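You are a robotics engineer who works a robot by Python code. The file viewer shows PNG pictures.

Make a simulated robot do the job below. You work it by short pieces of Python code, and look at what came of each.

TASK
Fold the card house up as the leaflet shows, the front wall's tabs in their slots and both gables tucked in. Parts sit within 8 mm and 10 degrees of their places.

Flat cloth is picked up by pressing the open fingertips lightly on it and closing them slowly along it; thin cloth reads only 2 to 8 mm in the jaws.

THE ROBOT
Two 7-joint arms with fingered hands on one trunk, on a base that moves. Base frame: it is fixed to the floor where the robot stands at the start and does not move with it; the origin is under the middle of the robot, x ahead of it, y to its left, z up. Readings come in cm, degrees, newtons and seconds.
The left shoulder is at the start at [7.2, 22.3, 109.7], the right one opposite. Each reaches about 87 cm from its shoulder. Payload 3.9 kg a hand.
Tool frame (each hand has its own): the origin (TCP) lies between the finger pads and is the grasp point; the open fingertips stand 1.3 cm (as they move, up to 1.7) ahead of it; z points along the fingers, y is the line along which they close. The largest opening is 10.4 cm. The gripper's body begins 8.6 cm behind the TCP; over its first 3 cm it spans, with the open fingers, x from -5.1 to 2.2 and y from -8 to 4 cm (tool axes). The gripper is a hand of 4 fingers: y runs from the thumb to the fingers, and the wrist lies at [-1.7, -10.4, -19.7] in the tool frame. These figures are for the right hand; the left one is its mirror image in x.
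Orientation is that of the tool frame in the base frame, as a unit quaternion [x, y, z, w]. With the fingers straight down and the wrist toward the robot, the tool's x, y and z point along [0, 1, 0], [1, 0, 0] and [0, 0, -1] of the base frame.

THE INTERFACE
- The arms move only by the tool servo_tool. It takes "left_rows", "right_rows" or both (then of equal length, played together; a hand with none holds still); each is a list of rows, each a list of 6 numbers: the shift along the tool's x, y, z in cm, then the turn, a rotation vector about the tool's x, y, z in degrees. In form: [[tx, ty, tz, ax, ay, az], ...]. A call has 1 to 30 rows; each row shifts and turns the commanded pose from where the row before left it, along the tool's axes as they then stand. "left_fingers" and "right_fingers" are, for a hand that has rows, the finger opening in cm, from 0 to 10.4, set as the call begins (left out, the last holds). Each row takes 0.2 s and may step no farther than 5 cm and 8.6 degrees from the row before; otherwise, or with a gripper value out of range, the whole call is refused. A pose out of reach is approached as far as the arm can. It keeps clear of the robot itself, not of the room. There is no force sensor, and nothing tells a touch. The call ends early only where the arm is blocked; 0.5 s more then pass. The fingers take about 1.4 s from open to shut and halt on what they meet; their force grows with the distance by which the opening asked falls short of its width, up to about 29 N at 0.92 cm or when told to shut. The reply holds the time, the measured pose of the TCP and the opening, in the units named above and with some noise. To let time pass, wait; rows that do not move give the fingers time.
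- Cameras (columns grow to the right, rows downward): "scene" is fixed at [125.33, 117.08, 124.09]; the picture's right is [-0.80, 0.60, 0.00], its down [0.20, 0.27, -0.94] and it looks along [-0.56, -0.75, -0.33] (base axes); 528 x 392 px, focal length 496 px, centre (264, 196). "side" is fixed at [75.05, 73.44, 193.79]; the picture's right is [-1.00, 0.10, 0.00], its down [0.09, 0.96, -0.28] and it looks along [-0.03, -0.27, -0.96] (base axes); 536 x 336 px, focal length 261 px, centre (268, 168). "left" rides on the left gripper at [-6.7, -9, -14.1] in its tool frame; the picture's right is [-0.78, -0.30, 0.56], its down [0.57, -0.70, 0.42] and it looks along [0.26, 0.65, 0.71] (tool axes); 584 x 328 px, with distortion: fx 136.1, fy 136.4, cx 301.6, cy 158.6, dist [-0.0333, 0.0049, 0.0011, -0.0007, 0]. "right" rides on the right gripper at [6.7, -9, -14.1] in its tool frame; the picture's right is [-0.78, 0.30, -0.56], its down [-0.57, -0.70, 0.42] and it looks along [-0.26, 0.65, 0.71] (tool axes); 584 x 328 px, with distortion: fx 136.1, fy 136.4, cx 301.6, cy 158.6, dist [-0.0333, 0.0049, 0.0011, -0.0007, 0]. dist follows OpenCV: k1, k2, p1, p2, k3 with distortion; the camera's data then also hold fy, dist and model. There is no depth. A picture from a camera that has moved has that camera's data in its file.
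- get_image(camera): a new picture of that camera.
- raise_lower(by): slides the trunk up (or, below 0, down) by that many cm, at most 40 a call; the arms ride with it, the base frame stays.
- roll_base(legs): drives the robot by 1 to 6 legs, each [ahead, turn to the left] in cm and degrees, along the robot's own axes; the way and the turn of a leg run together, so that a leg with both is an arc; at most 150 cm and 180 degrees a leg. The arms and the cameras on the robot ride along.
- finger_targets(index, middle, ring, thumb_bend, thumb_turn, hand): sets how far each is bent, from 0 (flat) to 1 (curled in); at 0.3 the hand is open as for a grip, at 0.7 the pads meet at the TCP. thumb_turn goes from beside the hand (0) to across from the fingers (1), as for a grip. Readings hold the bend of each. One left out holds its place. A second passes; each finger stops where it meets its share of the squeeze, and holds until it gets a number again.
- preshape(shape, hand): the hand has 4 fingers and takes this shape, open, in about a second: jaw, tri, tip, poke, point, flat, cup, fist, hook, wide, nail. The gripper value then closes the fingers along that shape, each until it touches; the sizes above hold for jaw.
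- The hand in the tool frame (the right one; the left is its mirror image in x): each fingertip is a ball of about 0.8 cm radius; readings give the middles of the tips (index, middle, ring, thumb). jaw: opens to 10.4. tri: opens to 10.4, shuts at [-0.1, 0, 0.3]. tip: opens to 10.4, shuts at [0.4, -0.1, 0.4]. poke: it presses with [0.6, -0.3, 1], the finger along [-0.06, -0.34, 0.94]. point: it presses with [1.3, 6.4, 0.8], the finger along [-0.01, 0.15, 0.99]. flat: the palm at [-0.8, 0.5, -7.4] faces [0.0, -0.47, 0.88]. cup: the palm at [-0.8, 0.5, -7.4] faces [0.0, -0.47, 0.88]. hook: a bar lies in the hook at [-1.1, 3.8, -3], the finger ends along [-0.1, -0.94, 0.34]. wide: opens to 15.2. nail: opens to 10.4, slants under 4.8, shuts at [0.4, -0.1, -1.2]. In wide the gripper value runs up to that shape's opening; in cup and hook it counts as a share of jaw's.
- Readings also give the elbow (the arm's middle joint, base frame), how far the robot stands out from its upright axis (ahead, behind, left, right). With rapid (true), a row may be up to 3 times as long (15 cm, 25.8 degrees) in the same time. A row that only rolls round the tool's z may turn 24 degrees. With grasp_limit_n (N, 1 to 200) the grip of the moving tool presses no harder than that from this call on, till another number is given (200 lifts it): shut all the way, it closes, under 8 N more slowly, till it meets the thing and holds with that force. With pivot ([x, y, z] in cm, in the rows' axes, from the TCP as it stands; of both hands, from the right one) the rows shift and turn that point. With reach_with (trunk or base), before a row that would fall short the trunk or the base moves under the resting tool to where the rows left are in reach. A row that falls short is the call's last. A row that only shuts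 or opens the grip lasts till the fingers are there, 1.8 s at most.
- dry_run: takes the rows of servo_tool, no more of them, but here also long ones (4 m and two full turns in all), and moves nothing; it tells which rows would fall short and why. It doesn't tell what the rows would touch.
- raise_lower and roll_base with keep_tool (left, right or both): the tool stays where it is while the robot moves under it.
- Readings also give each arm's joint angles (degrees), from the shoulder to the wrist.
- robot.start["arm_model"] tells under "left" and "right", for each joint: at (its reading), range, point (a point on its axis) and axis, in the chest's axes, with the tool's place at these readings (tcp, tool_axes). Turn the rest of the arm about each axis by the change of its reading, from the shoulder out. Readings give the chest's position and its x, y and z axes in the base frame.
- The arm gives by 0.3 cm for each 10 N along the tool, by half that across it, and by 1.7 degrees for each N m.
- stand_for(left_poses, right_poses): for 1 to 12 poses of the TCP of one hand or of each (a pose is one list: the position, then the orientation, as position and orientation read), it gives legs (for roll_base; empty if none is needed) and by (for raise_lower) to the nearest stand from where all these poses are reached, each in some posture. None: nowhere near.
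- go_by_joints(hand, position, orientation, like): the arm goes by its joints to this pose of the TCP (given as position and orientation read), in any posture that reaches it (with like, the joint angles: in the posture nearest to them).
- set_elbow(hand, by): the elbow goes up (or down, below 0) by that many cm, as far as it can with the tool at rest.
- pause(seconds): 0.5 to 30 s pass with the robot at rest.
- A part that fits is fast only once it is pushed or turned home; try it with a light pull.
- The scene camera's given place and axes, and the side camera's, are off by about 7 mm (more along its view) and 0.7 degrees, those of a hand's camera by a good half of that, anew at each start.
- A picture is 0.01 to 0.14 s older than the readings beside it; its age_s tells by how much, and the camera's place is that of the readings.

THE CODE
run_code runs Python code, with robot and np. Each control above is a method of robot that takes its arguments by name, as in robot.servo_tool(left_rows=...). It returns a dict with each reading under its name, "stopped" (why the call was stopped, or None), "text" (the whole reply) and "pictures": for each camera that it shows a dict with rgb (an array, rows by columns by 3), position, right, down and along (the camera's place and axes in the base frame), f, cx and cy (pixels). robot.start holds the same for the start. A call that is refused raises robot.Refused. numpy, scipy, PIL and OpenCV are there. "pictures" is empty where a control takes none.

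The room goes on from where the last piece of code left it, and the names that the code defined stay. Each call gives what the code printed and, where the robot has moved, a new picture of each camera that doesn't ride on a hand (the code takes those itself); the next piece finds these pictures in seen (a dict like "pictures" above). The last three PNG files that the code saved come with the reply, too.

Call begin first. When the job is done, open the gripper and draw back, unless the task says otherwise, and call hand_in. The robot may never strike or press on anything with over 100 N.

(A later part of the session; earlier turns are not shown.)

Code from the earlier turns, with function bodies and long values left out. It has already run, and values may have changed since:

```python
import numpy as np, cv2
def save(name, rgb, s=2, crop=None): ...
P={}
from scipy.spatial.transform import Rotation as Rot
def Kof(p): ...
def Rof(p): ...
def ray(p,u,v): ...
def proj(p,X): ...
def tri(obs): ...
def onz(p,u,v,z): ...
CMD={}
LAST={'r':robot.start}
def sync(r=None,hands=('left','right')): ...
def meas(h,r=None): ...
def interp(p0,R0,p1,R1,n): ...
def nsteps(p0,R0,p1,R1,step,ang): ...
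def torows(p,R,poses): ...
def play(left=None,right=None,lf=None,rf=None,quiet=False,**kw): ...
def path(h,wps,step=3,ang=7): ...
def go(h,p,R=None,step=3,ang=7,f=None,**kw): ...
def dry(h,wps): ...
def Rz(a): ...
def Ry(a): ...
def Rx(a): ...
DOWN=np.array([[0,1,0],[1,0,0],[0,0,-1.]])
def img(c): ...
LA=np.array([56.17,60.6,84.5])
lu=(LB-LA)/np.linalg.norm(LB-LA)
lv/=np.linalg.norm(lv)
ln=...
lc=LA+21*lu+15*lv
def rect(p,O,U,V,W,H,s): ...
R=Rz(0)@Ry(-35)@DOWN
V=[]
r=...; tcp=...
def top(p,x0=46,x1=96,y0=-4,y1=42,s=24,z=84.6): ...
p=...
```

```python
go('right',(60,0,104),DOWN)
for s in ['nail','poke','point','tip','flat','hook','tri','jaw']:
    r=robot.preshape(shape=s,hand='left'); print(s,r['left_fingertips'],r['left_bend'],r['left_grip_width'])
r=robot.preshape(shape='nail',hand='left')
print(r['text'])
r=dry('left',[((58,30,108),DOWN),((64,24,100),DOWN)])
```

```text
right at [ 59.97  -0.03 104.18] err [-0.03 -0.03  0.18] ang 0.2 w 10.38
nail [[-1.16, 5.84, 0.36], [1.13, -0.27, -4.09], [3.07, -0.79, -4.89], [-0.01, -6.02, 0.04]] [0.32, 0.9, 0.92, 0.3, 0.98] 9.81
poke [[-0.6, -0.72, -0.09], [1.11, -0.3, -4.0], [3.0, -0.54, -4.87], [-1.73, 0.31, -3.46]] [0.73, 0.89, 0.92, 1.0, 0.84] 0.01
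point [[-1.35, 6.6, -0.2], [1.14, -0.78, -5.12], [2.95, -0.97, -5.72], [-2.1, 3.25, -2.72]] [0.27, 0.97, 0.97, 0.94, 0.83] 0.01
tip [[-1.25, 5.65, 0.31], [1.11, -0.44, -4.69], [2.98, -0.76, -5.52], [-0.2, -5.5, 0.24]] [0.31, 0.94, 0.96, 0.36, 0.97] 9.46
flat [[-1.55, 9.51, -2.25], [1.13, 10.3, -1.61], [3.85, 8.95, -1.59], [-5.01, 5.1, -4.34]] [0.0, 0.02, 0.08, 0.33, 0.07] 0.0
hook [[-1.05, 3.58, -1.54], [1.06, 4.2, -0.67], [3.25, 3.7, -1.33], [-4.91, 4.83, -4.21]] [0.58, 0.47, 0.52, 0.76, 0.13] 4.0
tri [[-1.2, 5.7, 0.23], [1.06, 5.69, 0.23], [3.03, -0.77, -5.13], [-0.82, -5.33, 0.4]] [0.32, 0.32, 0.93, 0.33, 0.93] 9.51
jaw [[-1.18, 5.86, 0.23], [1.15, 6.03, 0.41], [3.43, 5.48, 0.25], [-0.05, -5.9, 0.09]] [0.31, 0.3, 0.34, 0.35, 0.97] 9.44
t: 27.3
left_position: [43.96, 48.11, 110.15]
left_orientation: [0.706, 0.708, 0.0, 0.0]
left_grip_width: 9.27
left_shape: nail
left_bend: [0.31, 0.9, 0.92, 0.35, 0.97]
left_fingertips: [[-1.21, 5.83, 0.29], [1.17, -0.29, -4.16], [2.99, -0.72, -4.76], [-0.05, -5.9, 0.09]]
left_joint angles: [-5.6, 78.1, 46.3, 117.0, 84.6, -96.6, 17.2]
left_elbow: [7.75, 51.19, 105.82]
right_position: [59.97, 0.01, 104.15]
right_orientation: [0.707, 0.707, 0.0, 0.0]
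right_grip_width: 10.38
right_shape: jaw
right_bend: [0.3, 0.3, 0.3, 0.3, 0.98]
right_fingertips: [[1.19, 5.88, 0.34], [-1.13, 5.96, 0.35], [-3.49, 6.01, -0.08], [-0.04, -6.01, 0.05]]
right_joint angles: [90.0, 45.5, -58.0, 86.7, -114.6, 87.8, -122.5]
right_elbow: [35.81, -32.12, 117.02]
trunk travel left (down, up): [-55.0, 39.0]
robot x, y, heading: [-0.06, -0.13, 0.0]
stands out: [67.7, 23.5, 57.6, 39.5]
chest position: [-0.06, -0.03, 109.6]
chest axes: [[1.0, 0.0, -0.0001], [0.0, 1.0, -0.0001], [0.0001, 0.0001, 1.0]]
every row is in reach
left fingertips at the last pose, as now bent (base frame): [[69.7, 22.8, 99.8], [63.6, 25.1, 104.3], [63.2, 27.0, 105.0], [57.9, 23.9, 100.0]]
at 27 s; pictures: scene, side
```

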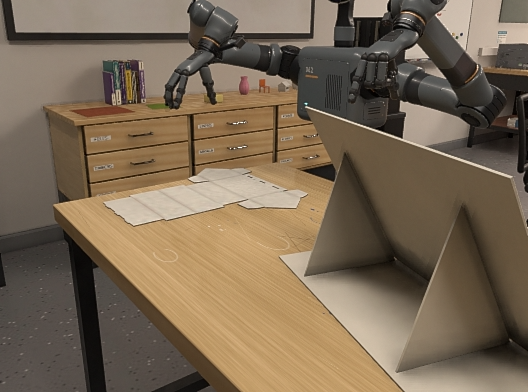

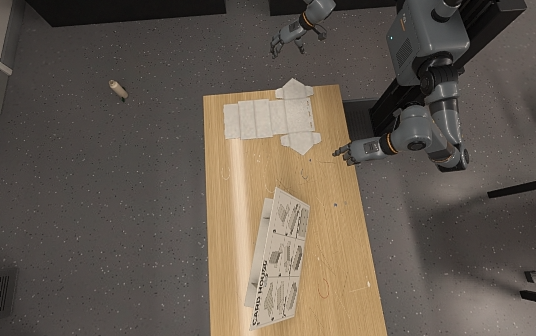

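```python
play(left=path('left',[((58,30,108),DOWN),((60,21,110),DOWN)]))
def virt(p,center,half,up=(0,0,1),N=500):
    center=np.array(center,float); d=center-p['position']; d/=np.linalg.norm(d)
    rt=np.cross(d,up); rt/=np.linalg.norm(rt); dn=np.cross(d,rt)
    return rect(p,center-half*rt-half*dn,rt,dn,2*half+1e-6,2*half+1e-6,N/(2*half))[:N,:N]
def hold(h,f,n=1,**kw): return play(**{h:[CMD[h]]*n,h[0]+'f':f},quiet=True,**kw)
ims=[]
for f in [8,4.8,2.5,0]:
    r=hold('left',f); r=robot.pause(seconds=0.5); print(f,r['left_fingertips'],r['left_bend'],r['left_grip_width'])
    p=img('right'); ims.append(virt(p,(60,20,114),10,N=600))
save('a.png',np.vstack([np.hstack(ims[:2]),np.hstack(ims[2:])]),1)
save('r.png',p['rgb'],2)
```

```text
left at [ 59.95  21.04 110.23] err [-0.05  0.04  0.23] ang 0.3 w 9.27
8 [[-1.1, 4.7, 0.44], [1.03, -0.44, -4.54], [3.0, -0.77, -5.33], [0.0, -4.92, 0.32]] [0.4, 0.93, 0.95, 0.39, 0.99] 7.93
4.8 [[-0.98, 3.12, -1.18], [1.03, -0.44, -4.54], [3.0, -0.77, -5.33], [-0.08, -3.21, -1.28]] [0.6, 0.93, 0.95, 0.4, 1.0] 4.77
2.5 [[-0.9, 1.92, -1.2], [1.08, -0.24, -4.52], [3.0, -0.77, -5.33], [-0.15, -2.12, -1.39]] [0.71, 0.93, 0.95, 0.5, 1.0] 2.46
0 [[-0.71, -0.04, -1.41], [1.17, -0.3, -5.1], [2.97, -0.65, -5.88], [0.19, -0.38, -1.46]] [0.78, 0.96, 0.98, 0.57, 1.0] 0.0
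at 40 s; pictures: scene, side, a.png, r.png
```

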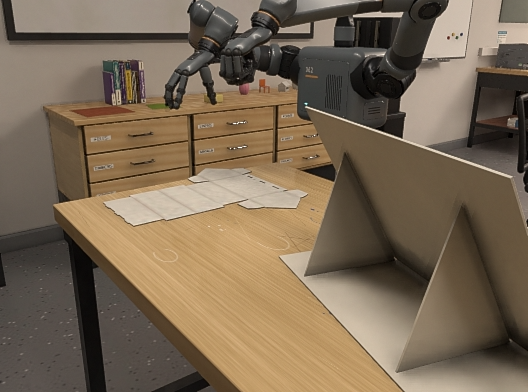

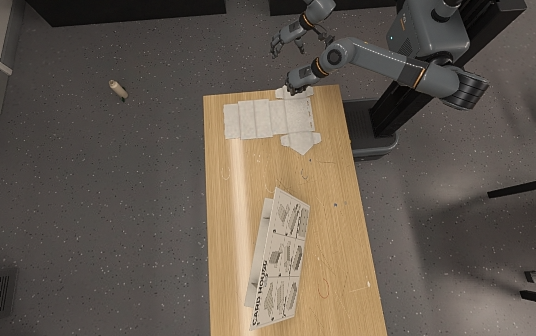

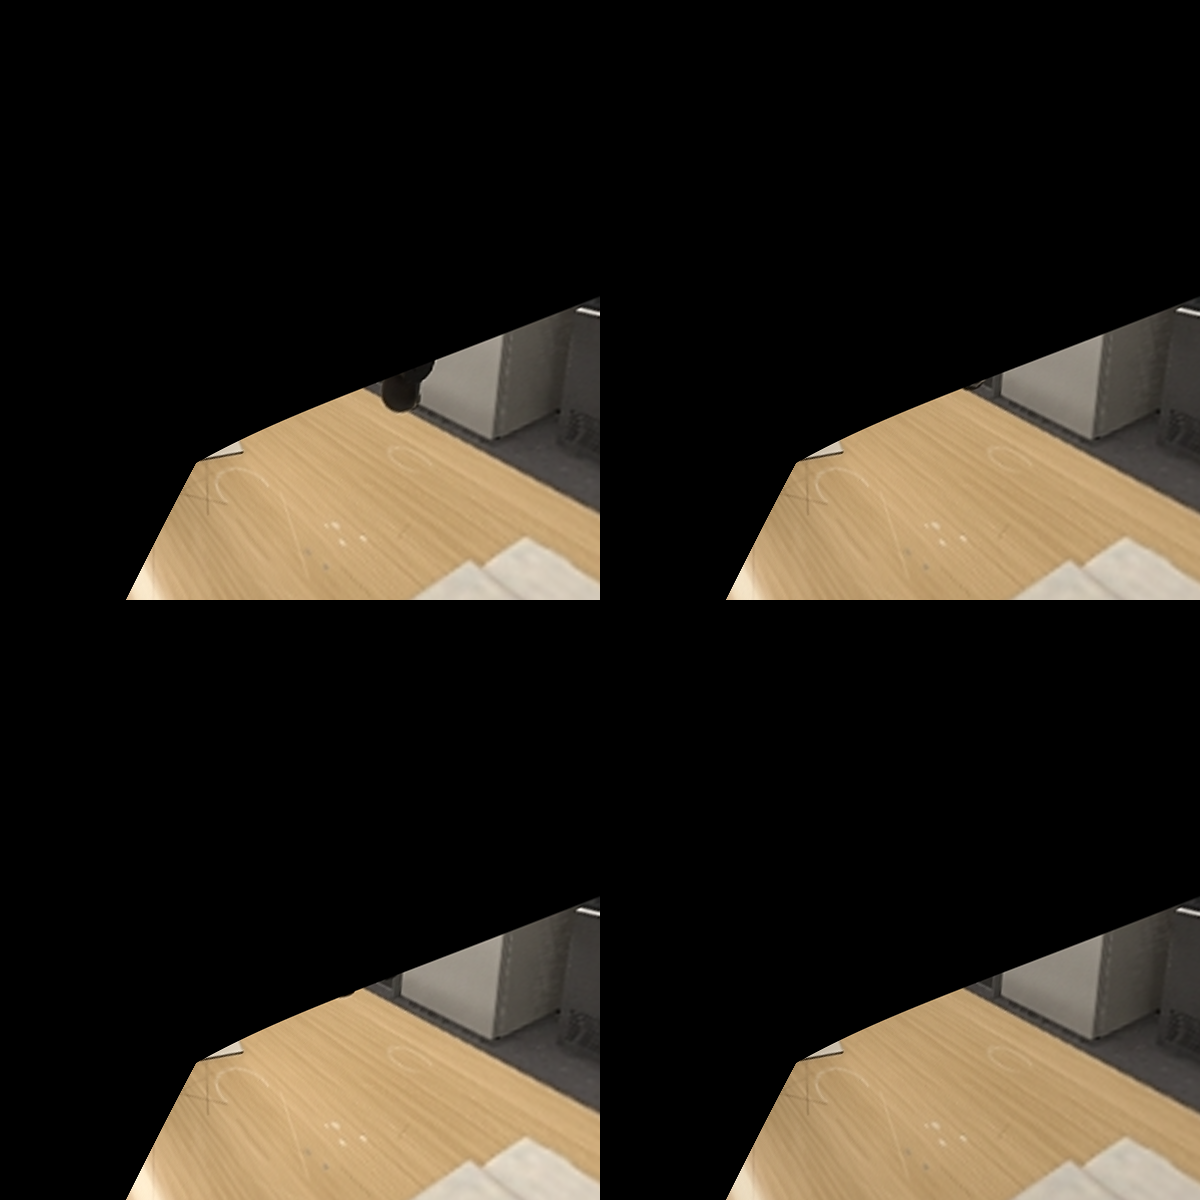

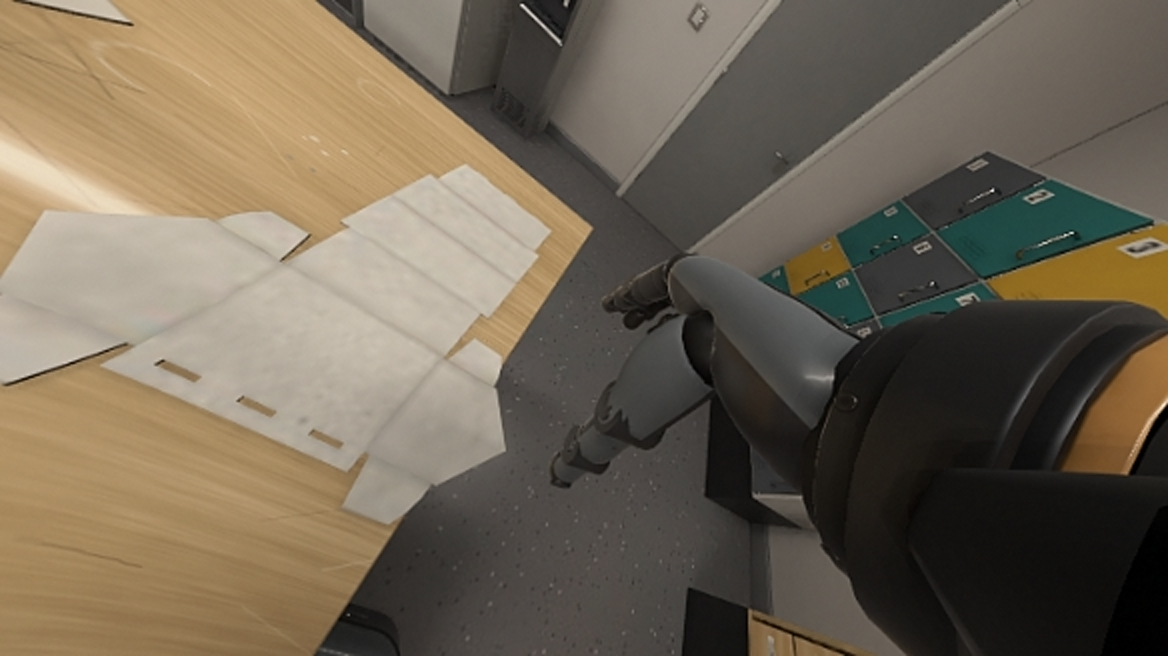

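```python
r=go('left',(65,17,97),DOWN); print(r['left_joint angles'],r['left_elbow'])
ims=[]
for f in [8,4.8,2.5,0]:
    r=hold('left',f); r=robot.pause(seconds=0.5)
    p=img('right'); ims.append(virt(p,(65,17,101),10,N=600))
save('a.png',np.vstack([np.hstack(ims[:2]),np.hstack(ims[2:])]),1)
save('r.png',p['rgb'],2)
```

```text
left at [63.73 18.   99.65] err [-1.27  1.    2.65] ang 0.1 w 0.0
[-66.3, 146.9, 71.5, 102.0, 82.6, -52.4, 62.8] [24.59, 39.3, 124.04]
at 52 s; pictures: scene, side, a.png, r.png
```

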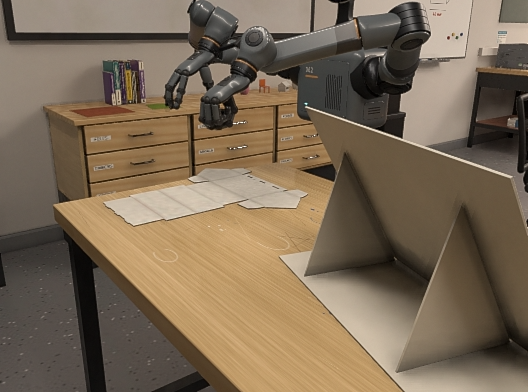

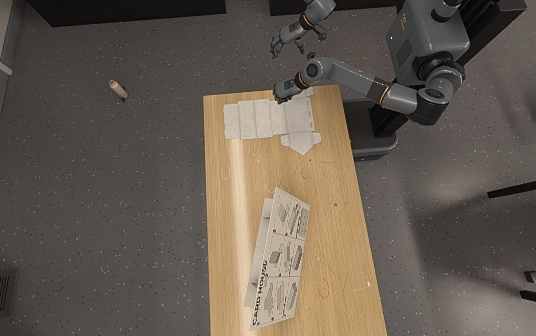

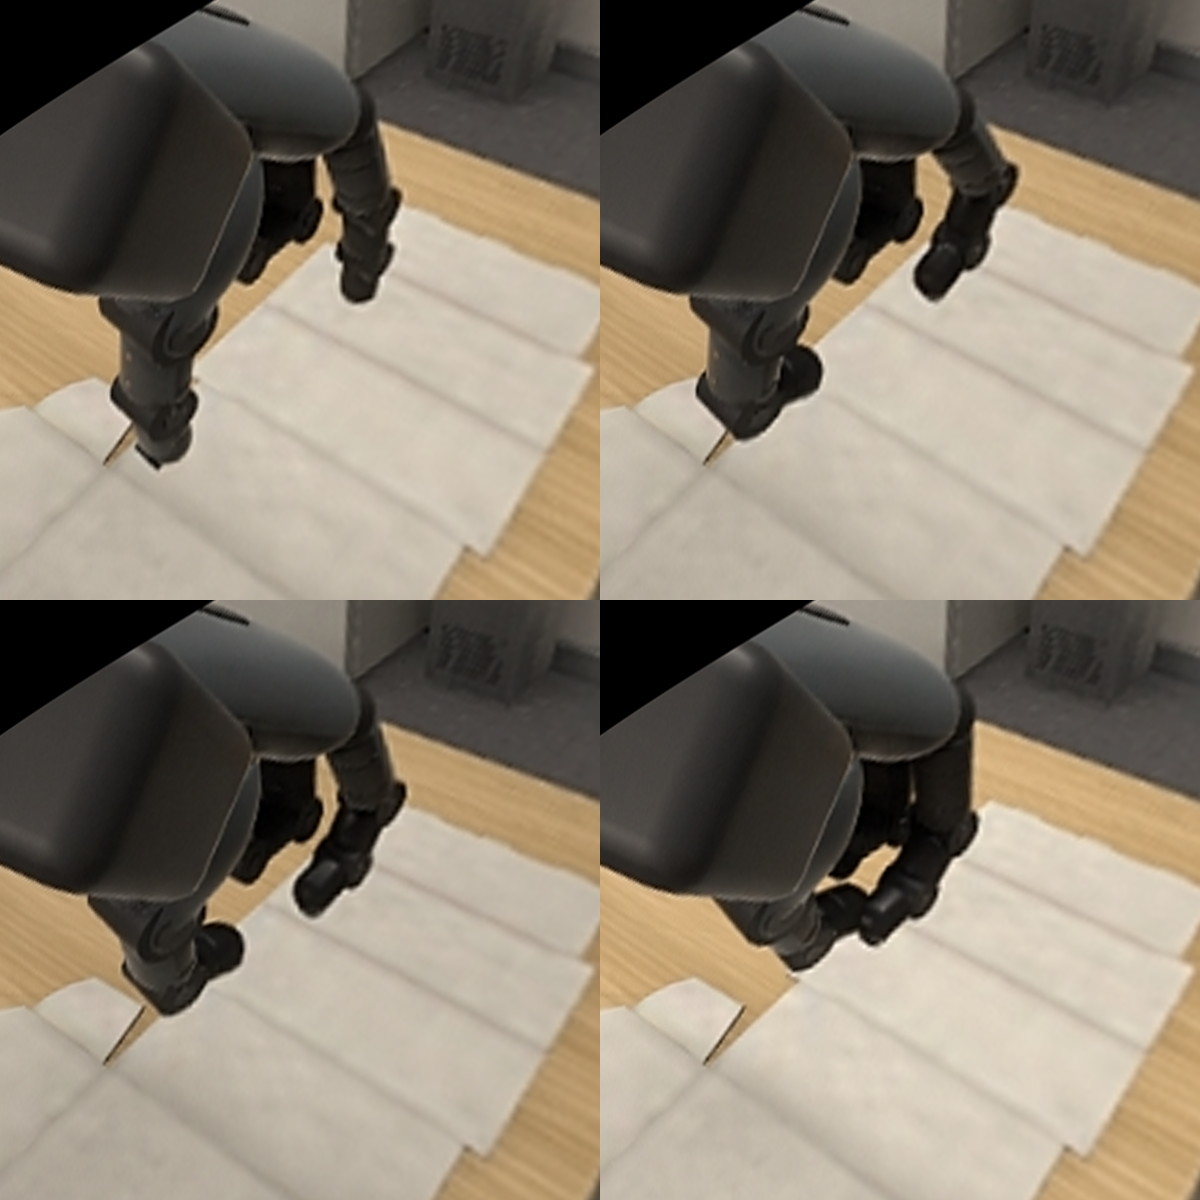

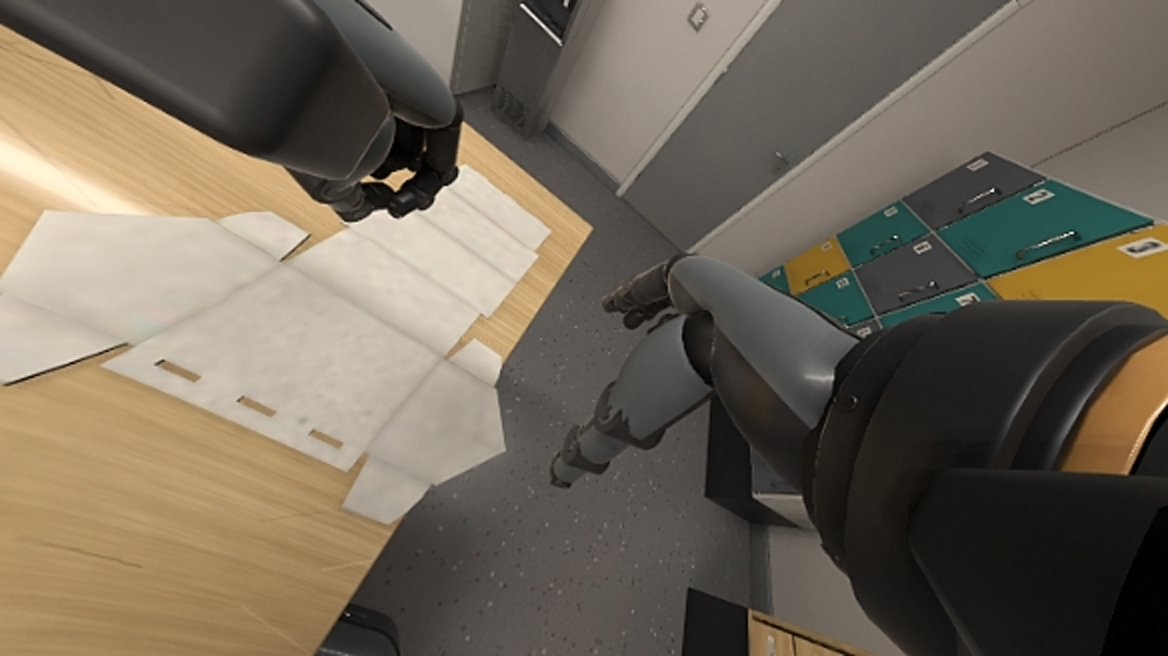

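```python
print(LAST['r']['text'])
AM=robot.start['arm_model']
def fk(h,q,allp=False):
    m=AM[h]; R=np.eye(3); t=np.zeros(3); pts=[];axs=[]
    for i in range(7):
        a=np.array(m['axis'][i]);p=np.array(m['point'][i])
        pts.append(R@p+t); axs.append(R@a)
        Ri=Rot.from_rotvec(a/np.linalg.norm(a)*np.radians(q[i]-m['at'][i])).as_matrix()
        t=R@(p-Ri@p)+t; R=R@Ri
    P_=R@np.array(m['tcp'])+t; RT=R@np.array(m['tool_axes']).T
    return (P_,RT,np.array(pts),np.array(axs)) if allp else (P_,RT)
def chest(r=None):
    r=r or LAST['r']; return np.array(r['chest position']),np.array(r['chest axes']).T
def ik(h,p,R,q0,ch=None,it=60,center=0.02):
    c,C=ch or chest(); p=C.T@(np.array(p,float)-c); R=C.T@R
    lo,hi=np.array(AM[h]['range']).T; q=np.array(q0,float); mid=(lo+hi)/2; half=(hi-lo)/2
    for k in range(it):
        P_,RT,pts,axs=fk(h,q,True)
        e=np.r_[(p-P_)/30,Rot.from_matrix(R@RT.T).as_rotvec()]
        J=np.vstack([np.cross(axs,P_-pts).T/30,axs.T])
        Ji=J.T@np.linalg.inv(J@J.T+1e-3*np.eye(6))
        u=(q-mid)/half
        dq=Ji@e-(np.eye(7)-Ji@J)@(u**5)*(0.3 if k<it-10 else 0)*(center>0)
        dq*=min(1,0.3/max(1e-9,np.abs(dq).max()))
        q=np.clip(q+np.degrees(dq),lo,hi)
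    P_,RT=fk(h,q)
    return q,np.linalg.norm(P_-p),np.degrees(Rot.from_matrix(R@RT.T).magnitude()),np.min(np.minimum(q-lo,hi-q))
r=robot.pause(seconds=0.5); LAST['r']=r
for h in ['left','right']:
    c,C=chest(); P_,RT=fk(h,r[h+'_joint angles']); print(C@P_+c, r[h+'_position'], RT)
sync()
```

```text
t: 51.5
left_position: [63.78, 18.03, 99.6]
left_orientation: [0.707, 0.708, -0.002, 0.0]
left_grip_width: 0.01
left_shape: nail
left_bend: [0.76, 0.93, 0.95, 0.56, 1.0]
left_fingertips: [[-0.68, 0.46, -1.04], [1.08, -0.19, -4.67], [2.99, -0.67, -5.4], [0.07, -0.65, -1.29]]
left_joint angles: [-66.3, 146.8, 71.4, 102.0, 82.6, -52.3, 62.8]
left_elbow: [24.59, 39.3, 124.04]
right_position: [59.88, -0.08, 104.14]
right_orientation: [0.707, 0.707, 0.0, 0.0]
right_grip_width: 10.38
right_shape: jaw
right_bend: [0.3, 0.3, 0.3, 0.3, 0.98]
right_fingertips: [[1.19, 5.88, 0.34], [-1.13, 5.96, 0.35], [-3.49, 6.01, -0.08], [-0.04, -6.01, 0.05]]
right_joint angles: [89.9, 45.5, -58.0, 86.8, -114.6, 87.8, -122.5]
right_elbow: [35.85, -32.09, 116.78]
left joints allow a turn about the tool's z of: [30.0, 0.0]
trunk travel left (down, up): [-55.0, 39.0]
robot x, y, heading: [-0.06, -0.13, 0.0]
stands out: [68.7, 23.5, 47.3, 39.5]
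chest position: [-0.05, -0.03, 109.61]
chest axes: [[1.0, 0.0, -0.0002], [0.0, 1.0, -0.0001], [0.0002, 0.0001, 1.0]]
[63.7  18.05 99.53] [63.78, 18.03, 99.6] [[-0.  1. -0.]
 [ 1.  0. -0.]
 [-0. -0. -1.]]
[ 59.85  -0.02 103.97] [59.88, -0.08, 104.14] [[-0.  1. -0.]
 [ 1.  0.  0.]
 [ 0. -0. -1.]]
at 55 s; pictures: scene, side
```

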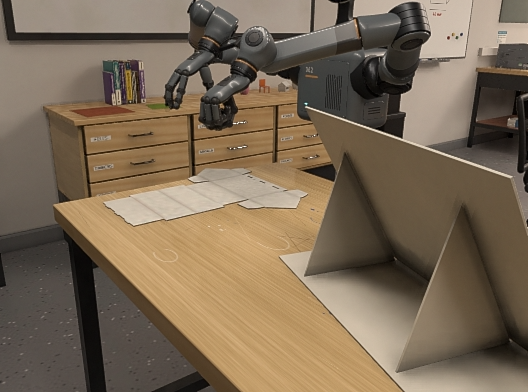

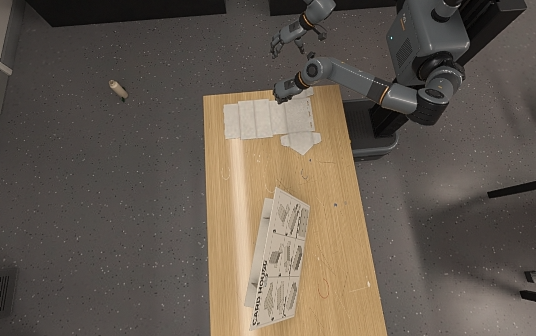

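```python
G=dict(x1=62.05,yc=18.75,zh=84.55,L=[7.25,7.25,7.25,6.9])
def dvec(a): a=np.radians(a); return np.array([np.cos(a),0,np.sin(a)])
def nvec(a): a=np.radians(a); return np.array([-np.sin(a),0,np.cos(a)])
def chain(angs,g):
    H=[np.array([g['x1'],g['yc'],g['zh']])];ph=np.cumsum(angs)
    for l,a in zip(g['L'],ph): H.append(H[-1]+l*dvec(a))
    return H,ph
def grasp(k,angs,g,s,lat,inside=True,beta=0):
    H,ph=chain(angs,g); d=dvec(ph[k]); n=nvec(ph[k]); Y=np.array([0,1.,0])
    y=-n if inside else n; b=np.radians(beta); z=Y*np.cos(b)+d*np.sin(b)
    return H[k]+s*d+lat*Y, np.array([np.cross(y,z),y,z]).T
def lin(a,b,n): return [np.array(a,float)+(np.array(b,float)-np.array(a,float))*k/n for k in range(n+1)]
rng=np.random.default_rng(0)
def best(h,poses,ch,ntry=8,seeds=()):
    lo,hi=np.array(AM[h]['range']).T; out=[]
    for t in range(ntry+len(seeds)):
        q=np.array(seeds[t]) if t<len(seeds) else lo+(hi-lo)*rng.uniform(.15,.85,7)
        q,e,a,m=ik(h,*poses[0],q,ch,60)
        if e>0.2 or a>1: continue
        q0=q.copy();mm=m;ok=True;mq4=q[3]
        for p,R in poses[1:]:
            q,e,a,m=ik(h,p,R,q,ch,16); mm=min(mm,m)
            if e>0.2 or a>1: ok=False;break
        if ok: out.append((round(mm),q0.round(),q.round()))
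    out.sort(key=lambda x:-x[0]); return out
import time;t0=time.time()
for dz in [0,12]:
  ch=(np.array([0,0,109.6+dz]),np.eye(3))
  for dx in [-8]:
    g=dict(G,x1=62.05+dx,yc=18.75-8.3)
    S={'23in':[grasp(1,a,g,4.5,-8) for a in lin([0,0,0,0],[105,0,0,0],6)+lin([90,0,0,0],[90,65,0,0],4)],
       '4out':[grasp(2,a,g,3,-8,False) for a in lin([90,48,0,0],[90,48,100,0],6)],
       '5out':[grasp(3,a,g,2,-7,False,15) for a in lin([90,48,84,0],[90,48,84,60],4)]}
    for k,v in S.items(): print(dz,dx,k,best('right',v,ch,6)[:2])
    print('left',best('left',[(np.array([g['x1']-6,25,83.8]),Rz(-90)@DOWN)],ch,6)[:3])
print(time.time()-t0)
```

```text
0 -8 23in []
0 -8 4out [(22, array([ 61.,  62., -66.,  99., -34.,  68., -39.]), array([  41.,   72.,  -56.,  121., -106.,   10.,  -66.])), (22, array([ 77.,  67., -87., 102., -19.,  62., -49.]), array([ 66.,  77., -90., 122., -72.,  -9., -93.]))]
0 -8 5out [(18, array([  21.,   53.,  -32.,  121., -100.,   51.,  -81.]), array([  10.,   55.,  -37.,  122., -124.,    5., -117.])), (18, array([  17.,   48.,  -27.,  121., -103.,   56.,  -82.]), array([  10.,   54.,  -37.,  122., -122.,    4., -119.]))]
left [(47, array([ 61.,  88., -80.,  97., -44.,  59.,  91.]), array([ 61.,  88., -80.,  97., -44.,  59.,  91.])), (30, array([ 22.,  72., -20., 114., 107., -77., -56.]), array([ 22.,  72., -20., 114., 107., -77., -56.])), (11, array([ 111.,  -12.,  133.,   93.,  -78., -103., -147.]), array([ 111.,  -12.,  133.,   93.,  -78., -103., -147.]))]
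12 -8 23in [(12, array([  82.,   14., -135.,   29., -150.,  -59.,   69.]), array([  52.,   39.,  -91.,   63., -129.,  -79., -126.])), (12, array([  82.,   14., -135.,   29., -150.,  -59.,   69.]), array([  52.,   39.,  -91.,   63., -129.,  -79., -126.]))]
12 -8 4out [(35, array([ 38.,  46., -48.,  88., -58.,  76., -40.]), array([  11.,   49.,  -45.,  107.,  -82.,   14., -122.])), (14, array([ 51.,  57., -56., 106., 134., -64., 152.]), array([  7.,  46., -47., 124.,  35., -19., 116.]))]
12 -8 5out [(34, array([   6.,   40.,  -33.,  109., -106.,   48., -101.]), array([  26.,   56.,  -69.,  104., -114.,  -22., -125.])), (32, array([ 43.,  64., -77., 110., -80.,  14., -97.]), array([  20.,   54.,  -61.,  104., -123.,  -18., -119.]))]
left [(57, array([ 46.,  77., -76.,  87., -48.,  52.,  84.]), array([ 46.,  77., -76.,  87., -48.,  52.,  84.])), (38, array([ 35.,  75., -53., 106., 111., -56., -68.]), array([ 35.,  75., -53., 106., 111., -56., -68.]))]
2.3341076374053955
at 55 s; pictures: none, as the robot has not moved
```

```python
t0=time.time()
for dz in [-12,0,10]:
  ch=(np.array([0,0,109.6+dz]),np.eye(3))
  for dx in [-4,-10]:
    g=dict(G,x1=62.05+dx,yc=18.75-8.3)
    for ins in [True,False]:
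      for beta in [0,15]:
        v=[grasp(1,a,g,4.5 if ins else 3,-8,ins,beta) for a in lin([0,0,0,0],[105,0,0,0],6)+lin([90,0,0,0],[90,65,0,0],4)]
        b=best('right',v,ch,10)
        print(dz,dx,ins,beta,b[:1])
print(time.time()-t0)
```

```text
-12 -4 True 0 [(20, array([ 66.,  34., -41.,  65., 107., -73., 124.]), array([ 34.,  46., -49., 106.,  29.,  36.,  63.]))]
-12 -4 True 15 [(22, array([ 48.,  12.,  -9.,  82.,  62., -85., 141.]), array([ 24.,  -1.,   5.,  95., 123., -67., -40.]))]
-12 -4 False 0 []
-12 -4 False 15 [(11, array([ 50.,  20., -52.,  45.,  16.,  69.,  48.]), array([ 77.,  51., -74.,  70., -26.,  84., -65.]))]
-12 -10 True 0 [(24, array([ 57.,  39., -43.,  65., -69.,  72., -68.]), array([  54.,   66.,  -66.,  106., -126.,  -49., -121.]))]
-12 -10 True 15 [(29, array([ 66.,  55., -67.,  82., -56.,  45., -55.]), array([  64.,   59.,  -77.,   94., -128.,  -66., -109.]))]
-12 -10 False 0 [(20, array([ 53.,  27., -65.,  51.,  23.,  79.,  53.]), array([ 67.,  64., -61.,  98., -39.,  67., -42.]))]
-12 -10 False 15 [(24, array([ 48.,  38., -67.,  75.,  36.,  62.,  32.]), array([ 68.,  57., -64.,  87., -32.,  78., -58.]))]
0 -4 True 0 [(27, array([ 59.,  25., -38.,  55., 101., -71., 111.]), array([ 35.,  44., -64.,  92.,  33.,  53.,  53.]))]
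0 -4 True 15 []
0 -4 False 0 []
0 -4 False 15 []
0 -10 True 0 [(17, array([ 47.,  33., -38.,  80.,  96., -67., 123.]), array([ 21.,  43., -54., 103.,  20.,  47.,  56.]))]
0 -10 True 15 [(21, array([ 37.,  33., -35.,  95.,  78., -58., 144.]), array([ 35.,  43., -67.,  91.,  26.,  65.,  63.]))]
0 -10 False 0 []
0 -10 False 15 [(13, array([ 41.,  16., -57.,  39.,  16.,  80.,  40.]), array([ 60.,  53., -70.,  83., -36.,  74., -69.]))]
10 -4 True 0 []
10 -4 True 15 [(20, array([ 40.,   7., -13.,  59.,  63., -67., 116.]), array([ 28.,  -2.,  11.,  52., 124., -93., -70.]))]
10 -4 False 0 []
10 -4 False 15 []
10 -10 True 0 [(26, array([ 41.,  21., -32.,  66.,  87., -69., 110.]), array([ 29.,  41., -72.,  87.,  31.,  62.,  45.]))]
10 -10 True 15 [(36, array([ 49.,  41., -63.,  83., 101., -35., 132.]), array([ 30.,  29., -66.,  67.,  16.,  78.,  65.]))]
10 -10 False 0 []
10 -10 False 15 []
11.558593988418579
at 55 s; pictures: none, as the robot has not moved
```

```python
def do(r,show=False):
    LAST['r']=r
    if show or r['stopped']: print(r['text'])
    return r
def st(h):
    r=LAST['r']; p,R=meas(h); print(h,p,'q',r[h+'_joint angles'],'el',r[h+'_elbow'],'w',r[h+'_grip_width'])
def tips(h,r=None):
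    r=r or LAST['r']; p,R=meas(h,r); return p+np.array(r[h+'_fingertips'])@R.T
def gbj(h,p,R,like=None):
    kw={} if like is None else dict(like=[float(x) for x in like])
    r=do(robot.go_by_joints(hand=h,position=[float(x) for x in p],orientation=[float(x) for x in Rot.from_matrix(R).as_quat()],**kw))
    m=meas(h)
    if np.linalg.norm(m[0]-p)<0.5: CMD[h]=(np.array(p,float),R)
    else: print('gbj off',r['text']); sync(r,[h])
    st(h); return r
_play=play
def play(left=None,right=None,lf=None,rf=None,quiet=False,**kw):
    n=max(len(left or []),len(right or []))
    L={'left':left,'right':right}
    for h in L:
        if L[h] and len(L[h])<n: L[h]=list(L[h])+[L[h][-1]]*(n-len(L[h]))
    for i in range(0,n,30):
        a=dict(kw)
        for h,f in (('left',lf),('right',rf)):
            if L[h]:
                a[h+'_rows']=torows(*CMD[h],L[h][i:i+30])
                if f is not None and i==0: a[h+'_fingers']=f
        r=robot.servo_tool(**a); LAST['r']=r
        bad=bool(r['stopped'])
        for h in L:
            if L[h]:
                CMD[h]=L[h][i:i+30][-1]; p,R=meas(h)
                if np.linalg.norm(p-CMD[h][0])>1.0 or np.degrees(Rot.from_matrix(R.T@CMD[h][1]).magnitude())>4: bad=True
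        if bad:
            print('STOPPED/SHORT',r['stopped']); print(r['text']); sync(r,[h for h in L if L[h]]); raise RuntimeError('short')
    if not quiet:
        for h in L:
            if L[h]:
                p,R=meas(h); print(h,'at',p,'err',p-CMD[h][0],'ang %.1f'%np.degrees(Rot.from_matrix(R.T@CMD[h][1]).magnitude()),'w',r[h+'_grip_width'],'q',np.round(r[h+'_joint angles']))
    return r
r=do(robot.raise_lower(by=8)); sync(); st('left'); st('right'); print(chest()[0])
go('left',(58,32,112),DOWN)
RL=Rz(-75)@DOWN
gbj('left',np.array([54,34,104.]),RL,[46,77,-76,87,-48,52,84])
do(robot.preshape(shape='flat',hand='left')); do(robot.pause(seconds=1),True)
```

```text
left [ 63.87  18.15 107.55] q [-66.6, 146.7, 72.1, 101.9, 82.6, -52.7, 62.6] el [24.56, 39.33, 131.57] w 0.01
right [ 59.96   0.12 112.02] q [89.6, 45.2, -57.2, 86.7, -115.1, 88.3, -122.7] el [36.13, -31.92, 123.94] w 10.38
[  0.07   0.03 117.53]
left at [ 58.13  31.97 112.06] err [ 0.13 -0.03  0.06] ang 0.5 w 0.01 q [-48. 124.  56. 111.  92. -53.  44.]
left [ 53.97  33.96 103.96] q [61.2, 90.9, -65.3, 80.7, -43.6, 74.0, 101.8] el [18.99, 49.19, 122.93] w 0.01
t: 65.8
left_position: [54.0, 33.94, 103.97]
left_orientation: [0.991, 0.131, 0.0, 0.002]
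left_grip_width: 0.01
left_shape: flat
left_bend: [0.0, 0.0, 0.0, 0.7, 0.0]
left_fingertips: [[-1.67, 9.61, -2.38], [1.1, 10.6, -1.93], [3.91, 9.69, -2.41], [-4.05, 5.64, -4.75]]
left_joint angles: [61.1, 90.9, -65.2, 80.7, -43.6, 74.0, 101.9]
left_elbow: [18.99, 49.19, 122.93]
right_position: [59.88, 0.01, 112.09]
right_orientation: [0.708, 0.707, 0.0, 0.0]
right_grip_width: 10.38
right_shape: jaw
right_bend: [0.3, 0.3, 0.3, 0.3, 0.98]
right_fingertips: [[1.19, 5.88, 0.34], [-1.13, 5.96, 0.35], [-3.49, 6.01, -0.08], [-0.04, -6.01, 0.05]]
right_joint angles: [89.3, 45.3, -57.3, 86.9, -115.2, 88.2, -122.7]
right_elbow: [35.82, -32.32, 124.23]
trunk travel left (down, up): [-63.0, 31.0]
robot x, y, heading: [-0.06, -0.13, 0.0]
stands out: [67.7, 23.5, 56.5, 39.5]
chest position: [0.0, -0.03, 117.68]
chest axes: [[1.0, 0.0, -0.0002], [0.0, 1.0, -0.0001], [0.0002, 0.0001, 1.0]]
at 66 s; pictures: scene, side
```

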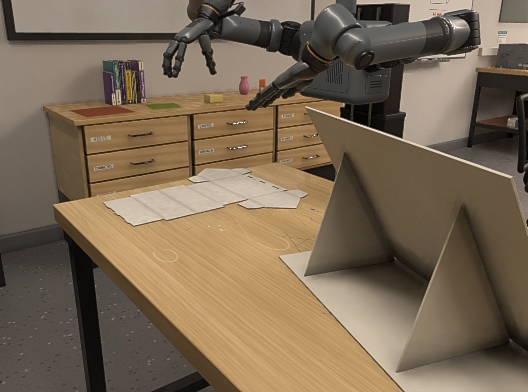

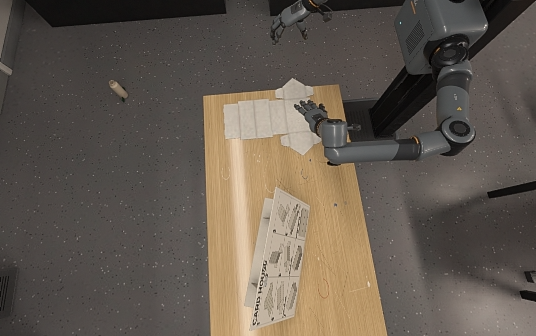

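```python
r=do(robot.finger_targets(index=0.1,middle=0.06,ring=0.1,hand='left')); do(robot.pause(seconds=0.5))
print(LAST['r']['left_fingertips'],LAST['r']['left_bend'])
RL=Rz(-80)@DOWN
ft=np.array(LAST['r']['left_fingertips']); mid=(ft[0]+ft[2])/2
tgt=np.array([56.0,22.5,87.5])
go('left',tgt-RL@mid,RL); print(tips('left'))
go('right',(62,2,100),DOWN)
p=img('right'); save('r.png',p['rgb'],2)
for z in [86.3,85.9,85.7,85.5,85.3,85.1]:
    tgt[2]=z; r=go('left',tgt-RL@mid,RL,quiet=True); r=do(robot.pause(seconds=0.5))
    print(z,'err',meas('left')[0]-CMD['left'][0],tips('left')[:,2],r['left_bend'],np.array(r['left_fingertips'])[:3,2])
    if (tips('left')[[0,2],2]-z).min()>0.25: break
```

```text
[[-1.49, 8.47, -1.25], [1.11, 9.83, -1.2], [3.73, 8.58, -1.24], [-4.05, 5.64, -4.75]] [0.1, 0.06, 0.1, 0.74, 0.0]
left at [53.37 30.79 86.38] err [-0.05  0.09  0.12] ang 0.4 w 3.66 q [ 48.  79. -70.  79. -46.  59.  90.]
[[53.39 22.18 87.58]
 [56.19 21.3  87.52]
 [58.55 22.99 87.56]
 [50.38 24.5  91.1 ]]
right at [ 62.     1.83 100.  ] err [ 0.   -0.17  0.  ] ang 0.1 w 10.38 q [  82.   40.  -65.   85. -124.   78. -118.]
86.3 err [-0.11  0.05  0.01] [86.26 86.21 86.26 89.77] [0.1, 0.06, 0.1, 0.74, 0.0] [-1.25 -1.2  -1.24]
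85.9 err [-0.08 -0.02  0.16] [86.08 86.03 86.08 89.56] [0.1, 0.06, 0.1, 0.74, 0.0] [-1.25 -1.2  -1.24]
85.7 err [-0.06  0.02  0.17] [85.93 86.01 85.93 89.41] [0.1, 0.05, 0.1, 0.74, 0.0] [-1.25 -1.32 -1.24]
85.5 err [-0.04  0.02  0.28] [86.32 85.95 86.05 89.34] [0.05, 0.05, 0.1, 0.74, 0.0] [-1.69 -1.29 -1.4 ]
at 76 s; pictures: scene, side, r.png
```

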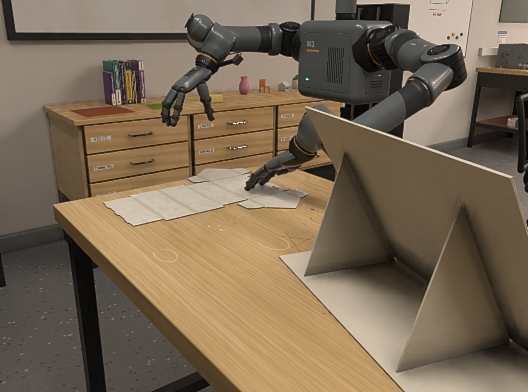

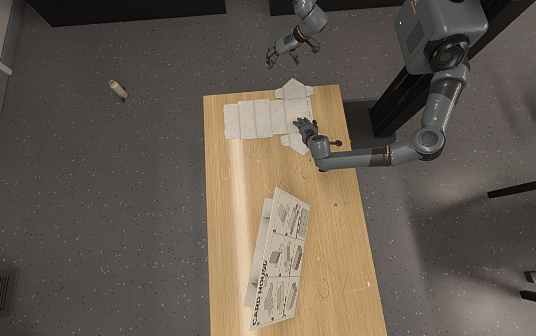

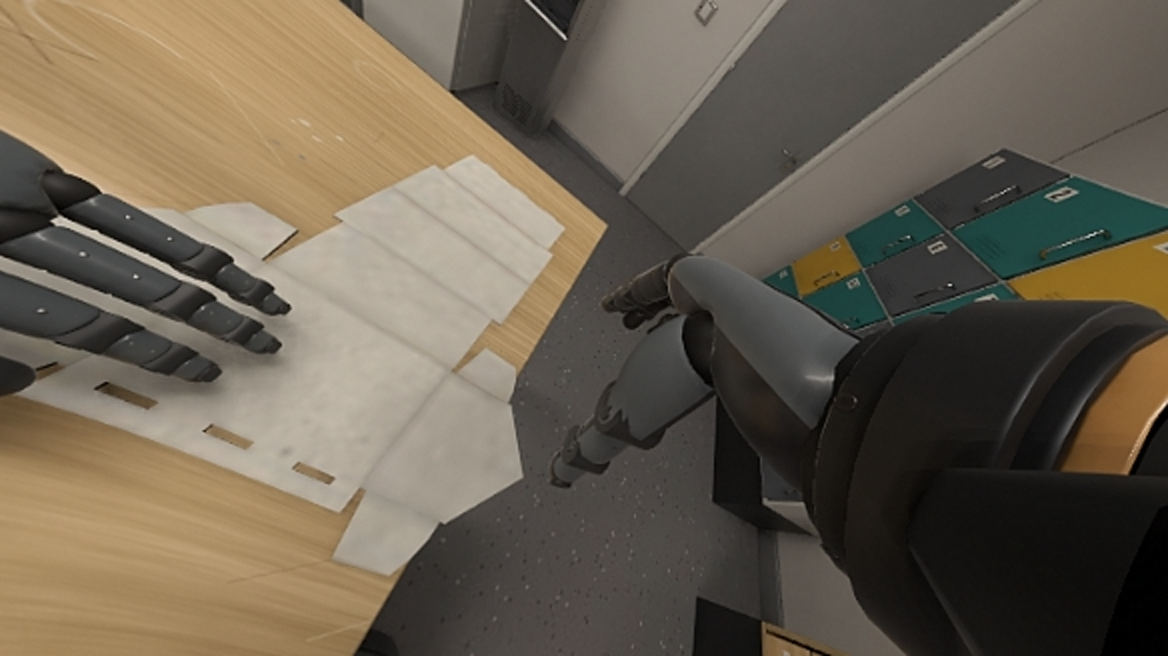

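```python
go('left',CMD['left'][0]+[0,0,6]); go('left',(52,46,104))
def snap(c):
    r=robot.get_image(camera=c); p=dict(r['pictures'][c]); P[c]=p; return p
CR=[]
for tcp,R in [((60,4,96),DOWN),((64,6,95),Rz(30)@DOWN),((68,8,96),Rz(30)@Ry(20)@DOWN),((58,8,97),Rz(10)@Ry(-20)@DOWN),((60,4,96),Rx(25)@DOWN),((64,8,97),Rz(45)@Rx(-15)@DOWN),((62,0,95),Rz(-20)@DOWN),((62,2,106),Ry(15)@DOWN)]:
    r=robot.dry_run(right_rows=torows(*CMD['right'],path('right',[(tcp,R)],8,20)))
    if 'fall short' in r['text']: print('skip',tcp); continue
    go('right',tcp,R); do(robot.pause(seconds=0.5)); CR.append(snap('right'))
save('a.png',np.vstack([np.hstack([p['rgb'] for p in CR[i:i+2]]) for i in range(0,len(CR)//2*2,2)]),1)
```

```text
left at [53.44 30.76 90.48] err [0.02 0.06 0.23] ang 0.3 w 3.7 q [ 50.  83. -68.  82. -46.  62.  93.]
left at [ 52.13  45.89 104.13] err [ 0.13 -0.11  0.13] ang 0.3 w 3.7 q [ 57.  91. -63.  62. -42.  89.  83.]
right at [59.86  3.75 96.2 ] err [-0.14 -0.25  0.2 ] ang 0.1 w 10.38 q [  80.   37.  -68.   87. -127.   77. -112.]
right at [64.    5.68 95.08] err [ 0.   -0.32  0.08] ang 0.4 w 10.38 q [  76.   35.  -65.   73. -114.   58. -154.]
skip (68, 8, 96)
right at [57.96  7.68 97.03] err [-0.04 -0.32  0.03] ang 0.3 w 10.38 q [  76.   38.  -68.  104. -151.   75. -104.]
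right at [59.98  3.79 95.97] err [-0.02 -0.21 -0.03] ang 0.4 w 10.38 q [  65.   47.  -58.   95. -124.   58. -108.]
right at [64.03  7.73 96.81] err [ 0.03 -0.27 -0.19] ang 0.2 w 10.38 q [  82.   32.  -69.   73. -116.   58. -168.]
right at [61.94 -0.31 94.89] err [-0.06 -0.31 -0.11] ang 0.3 w 10.38 q [  79.   36.  -68.   83. -131.   86.  -98.]
right at [ 61.86   1.77 105.91] err [-0.14 -0.23 -0.09] ang 0.5 w 10.38 q [  88.   34.  -59.   67. -110.   90. -132.]
at 94 s; pictures: scene, side, a.png
```

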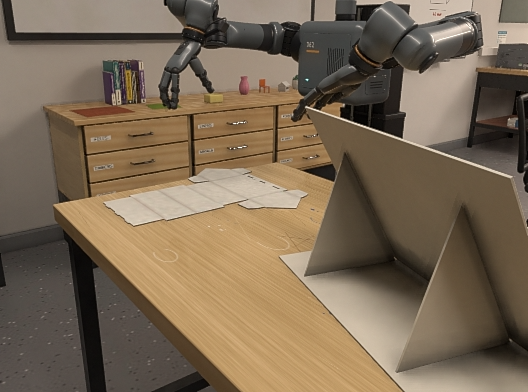

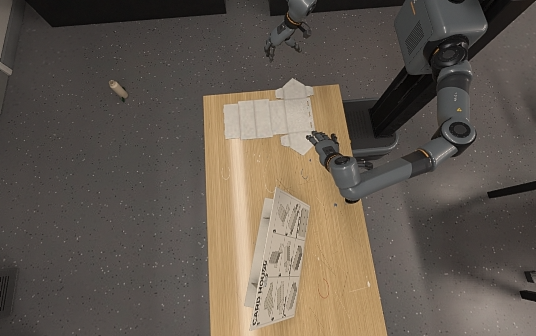

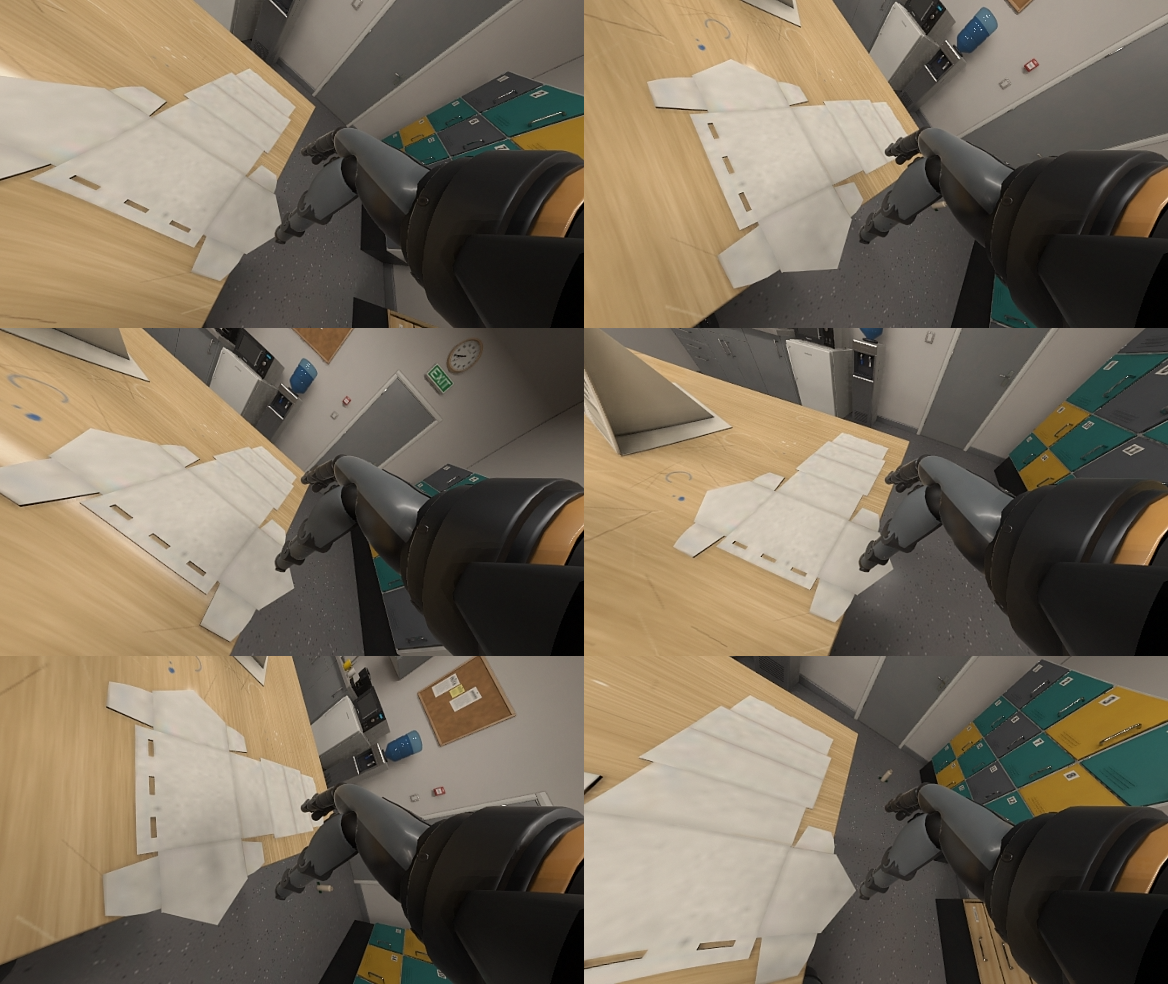

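```python
go('right',(58,-10,106),DOWN)
CL=[]
for tcp,R in [((62,34,97),Rz(-45)@DOWN),((64,31,96),Rz(-30)@DOWN),((60,33,97),DOWN),((58,30,97),Rz(-10)@Ry(-20)@DOWN),((60,33,97),Rx(-25)@DOWN),((62,30,98),Rz(-45)@Rx(15)@DOWN),((60,32,100),Rz(-80)@DOWN)]:
    r=robot.dry_run(left_rows=torows(*CMD['left'],path('left',[(tcp,R)],8,20)))
    if 'fall short' in r['text']: print('skip',tcp); continue
    go('left',tcp,R); do(robot.pause(seconds=0.5)); CL.append(snap('left'))
save('a.png',np.vstack([np.hstack([p['rgb'] for p in CL[i:i+2]]) for i in range(0,len(CL)//2*2,2)]),1)
```

```text
right at [ 58.1  -10.33 106.04] err [ 0.1  -0.33  0.04] ang 0.1 w 10.38 q [  74.   63.  -53.  103. -116.   81. -125.]
left at [61.93 34.13 97.03] err [-0.07  0.13  0.03] ang 0.3 w 3.7 q [ 60.  82. -71.  75. -52.  52. 126.]
left at [63.84 30.95 95.95] err [-0.16 -0.05 -0.05] ang 0.0 w 3.7 q [ 66.  81. -76.  79. -65.  42. 152.]
left at [59.94 32.99 97.08] err [-0.06 -0.01  0.08] ang 0.4 w 3.7 q [  23.   26.   21.  101. -154.   94.  173.]
left at [57.92 29.96 97.15] err [-0.08 -0.04  0.15] ang 0.3 w 3.7 q [   8.   19.   24.  114. -142.   74.  160.]
left at [60.03 32.9  96.94] err [ 0.03 -0.1  -0.06] ang 0.3 w 3.7 q [  24.   23.   32.   89. -137.   93.  172.]
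left at [61.9  30.   98.12] err [-0.1   0.    0.12] ang 0.1 w 3.7 q [  28.   32.   15.   91. -134.   89.  131.]
left at [59.91 31.83 99.98] err [-0.09 -0.17 -0.02] ang 0.3 w 3.7 q [  43.   42.    6.   60. -108.  108.  102.]
at 112 s; pictures: scene, side, a.png
```

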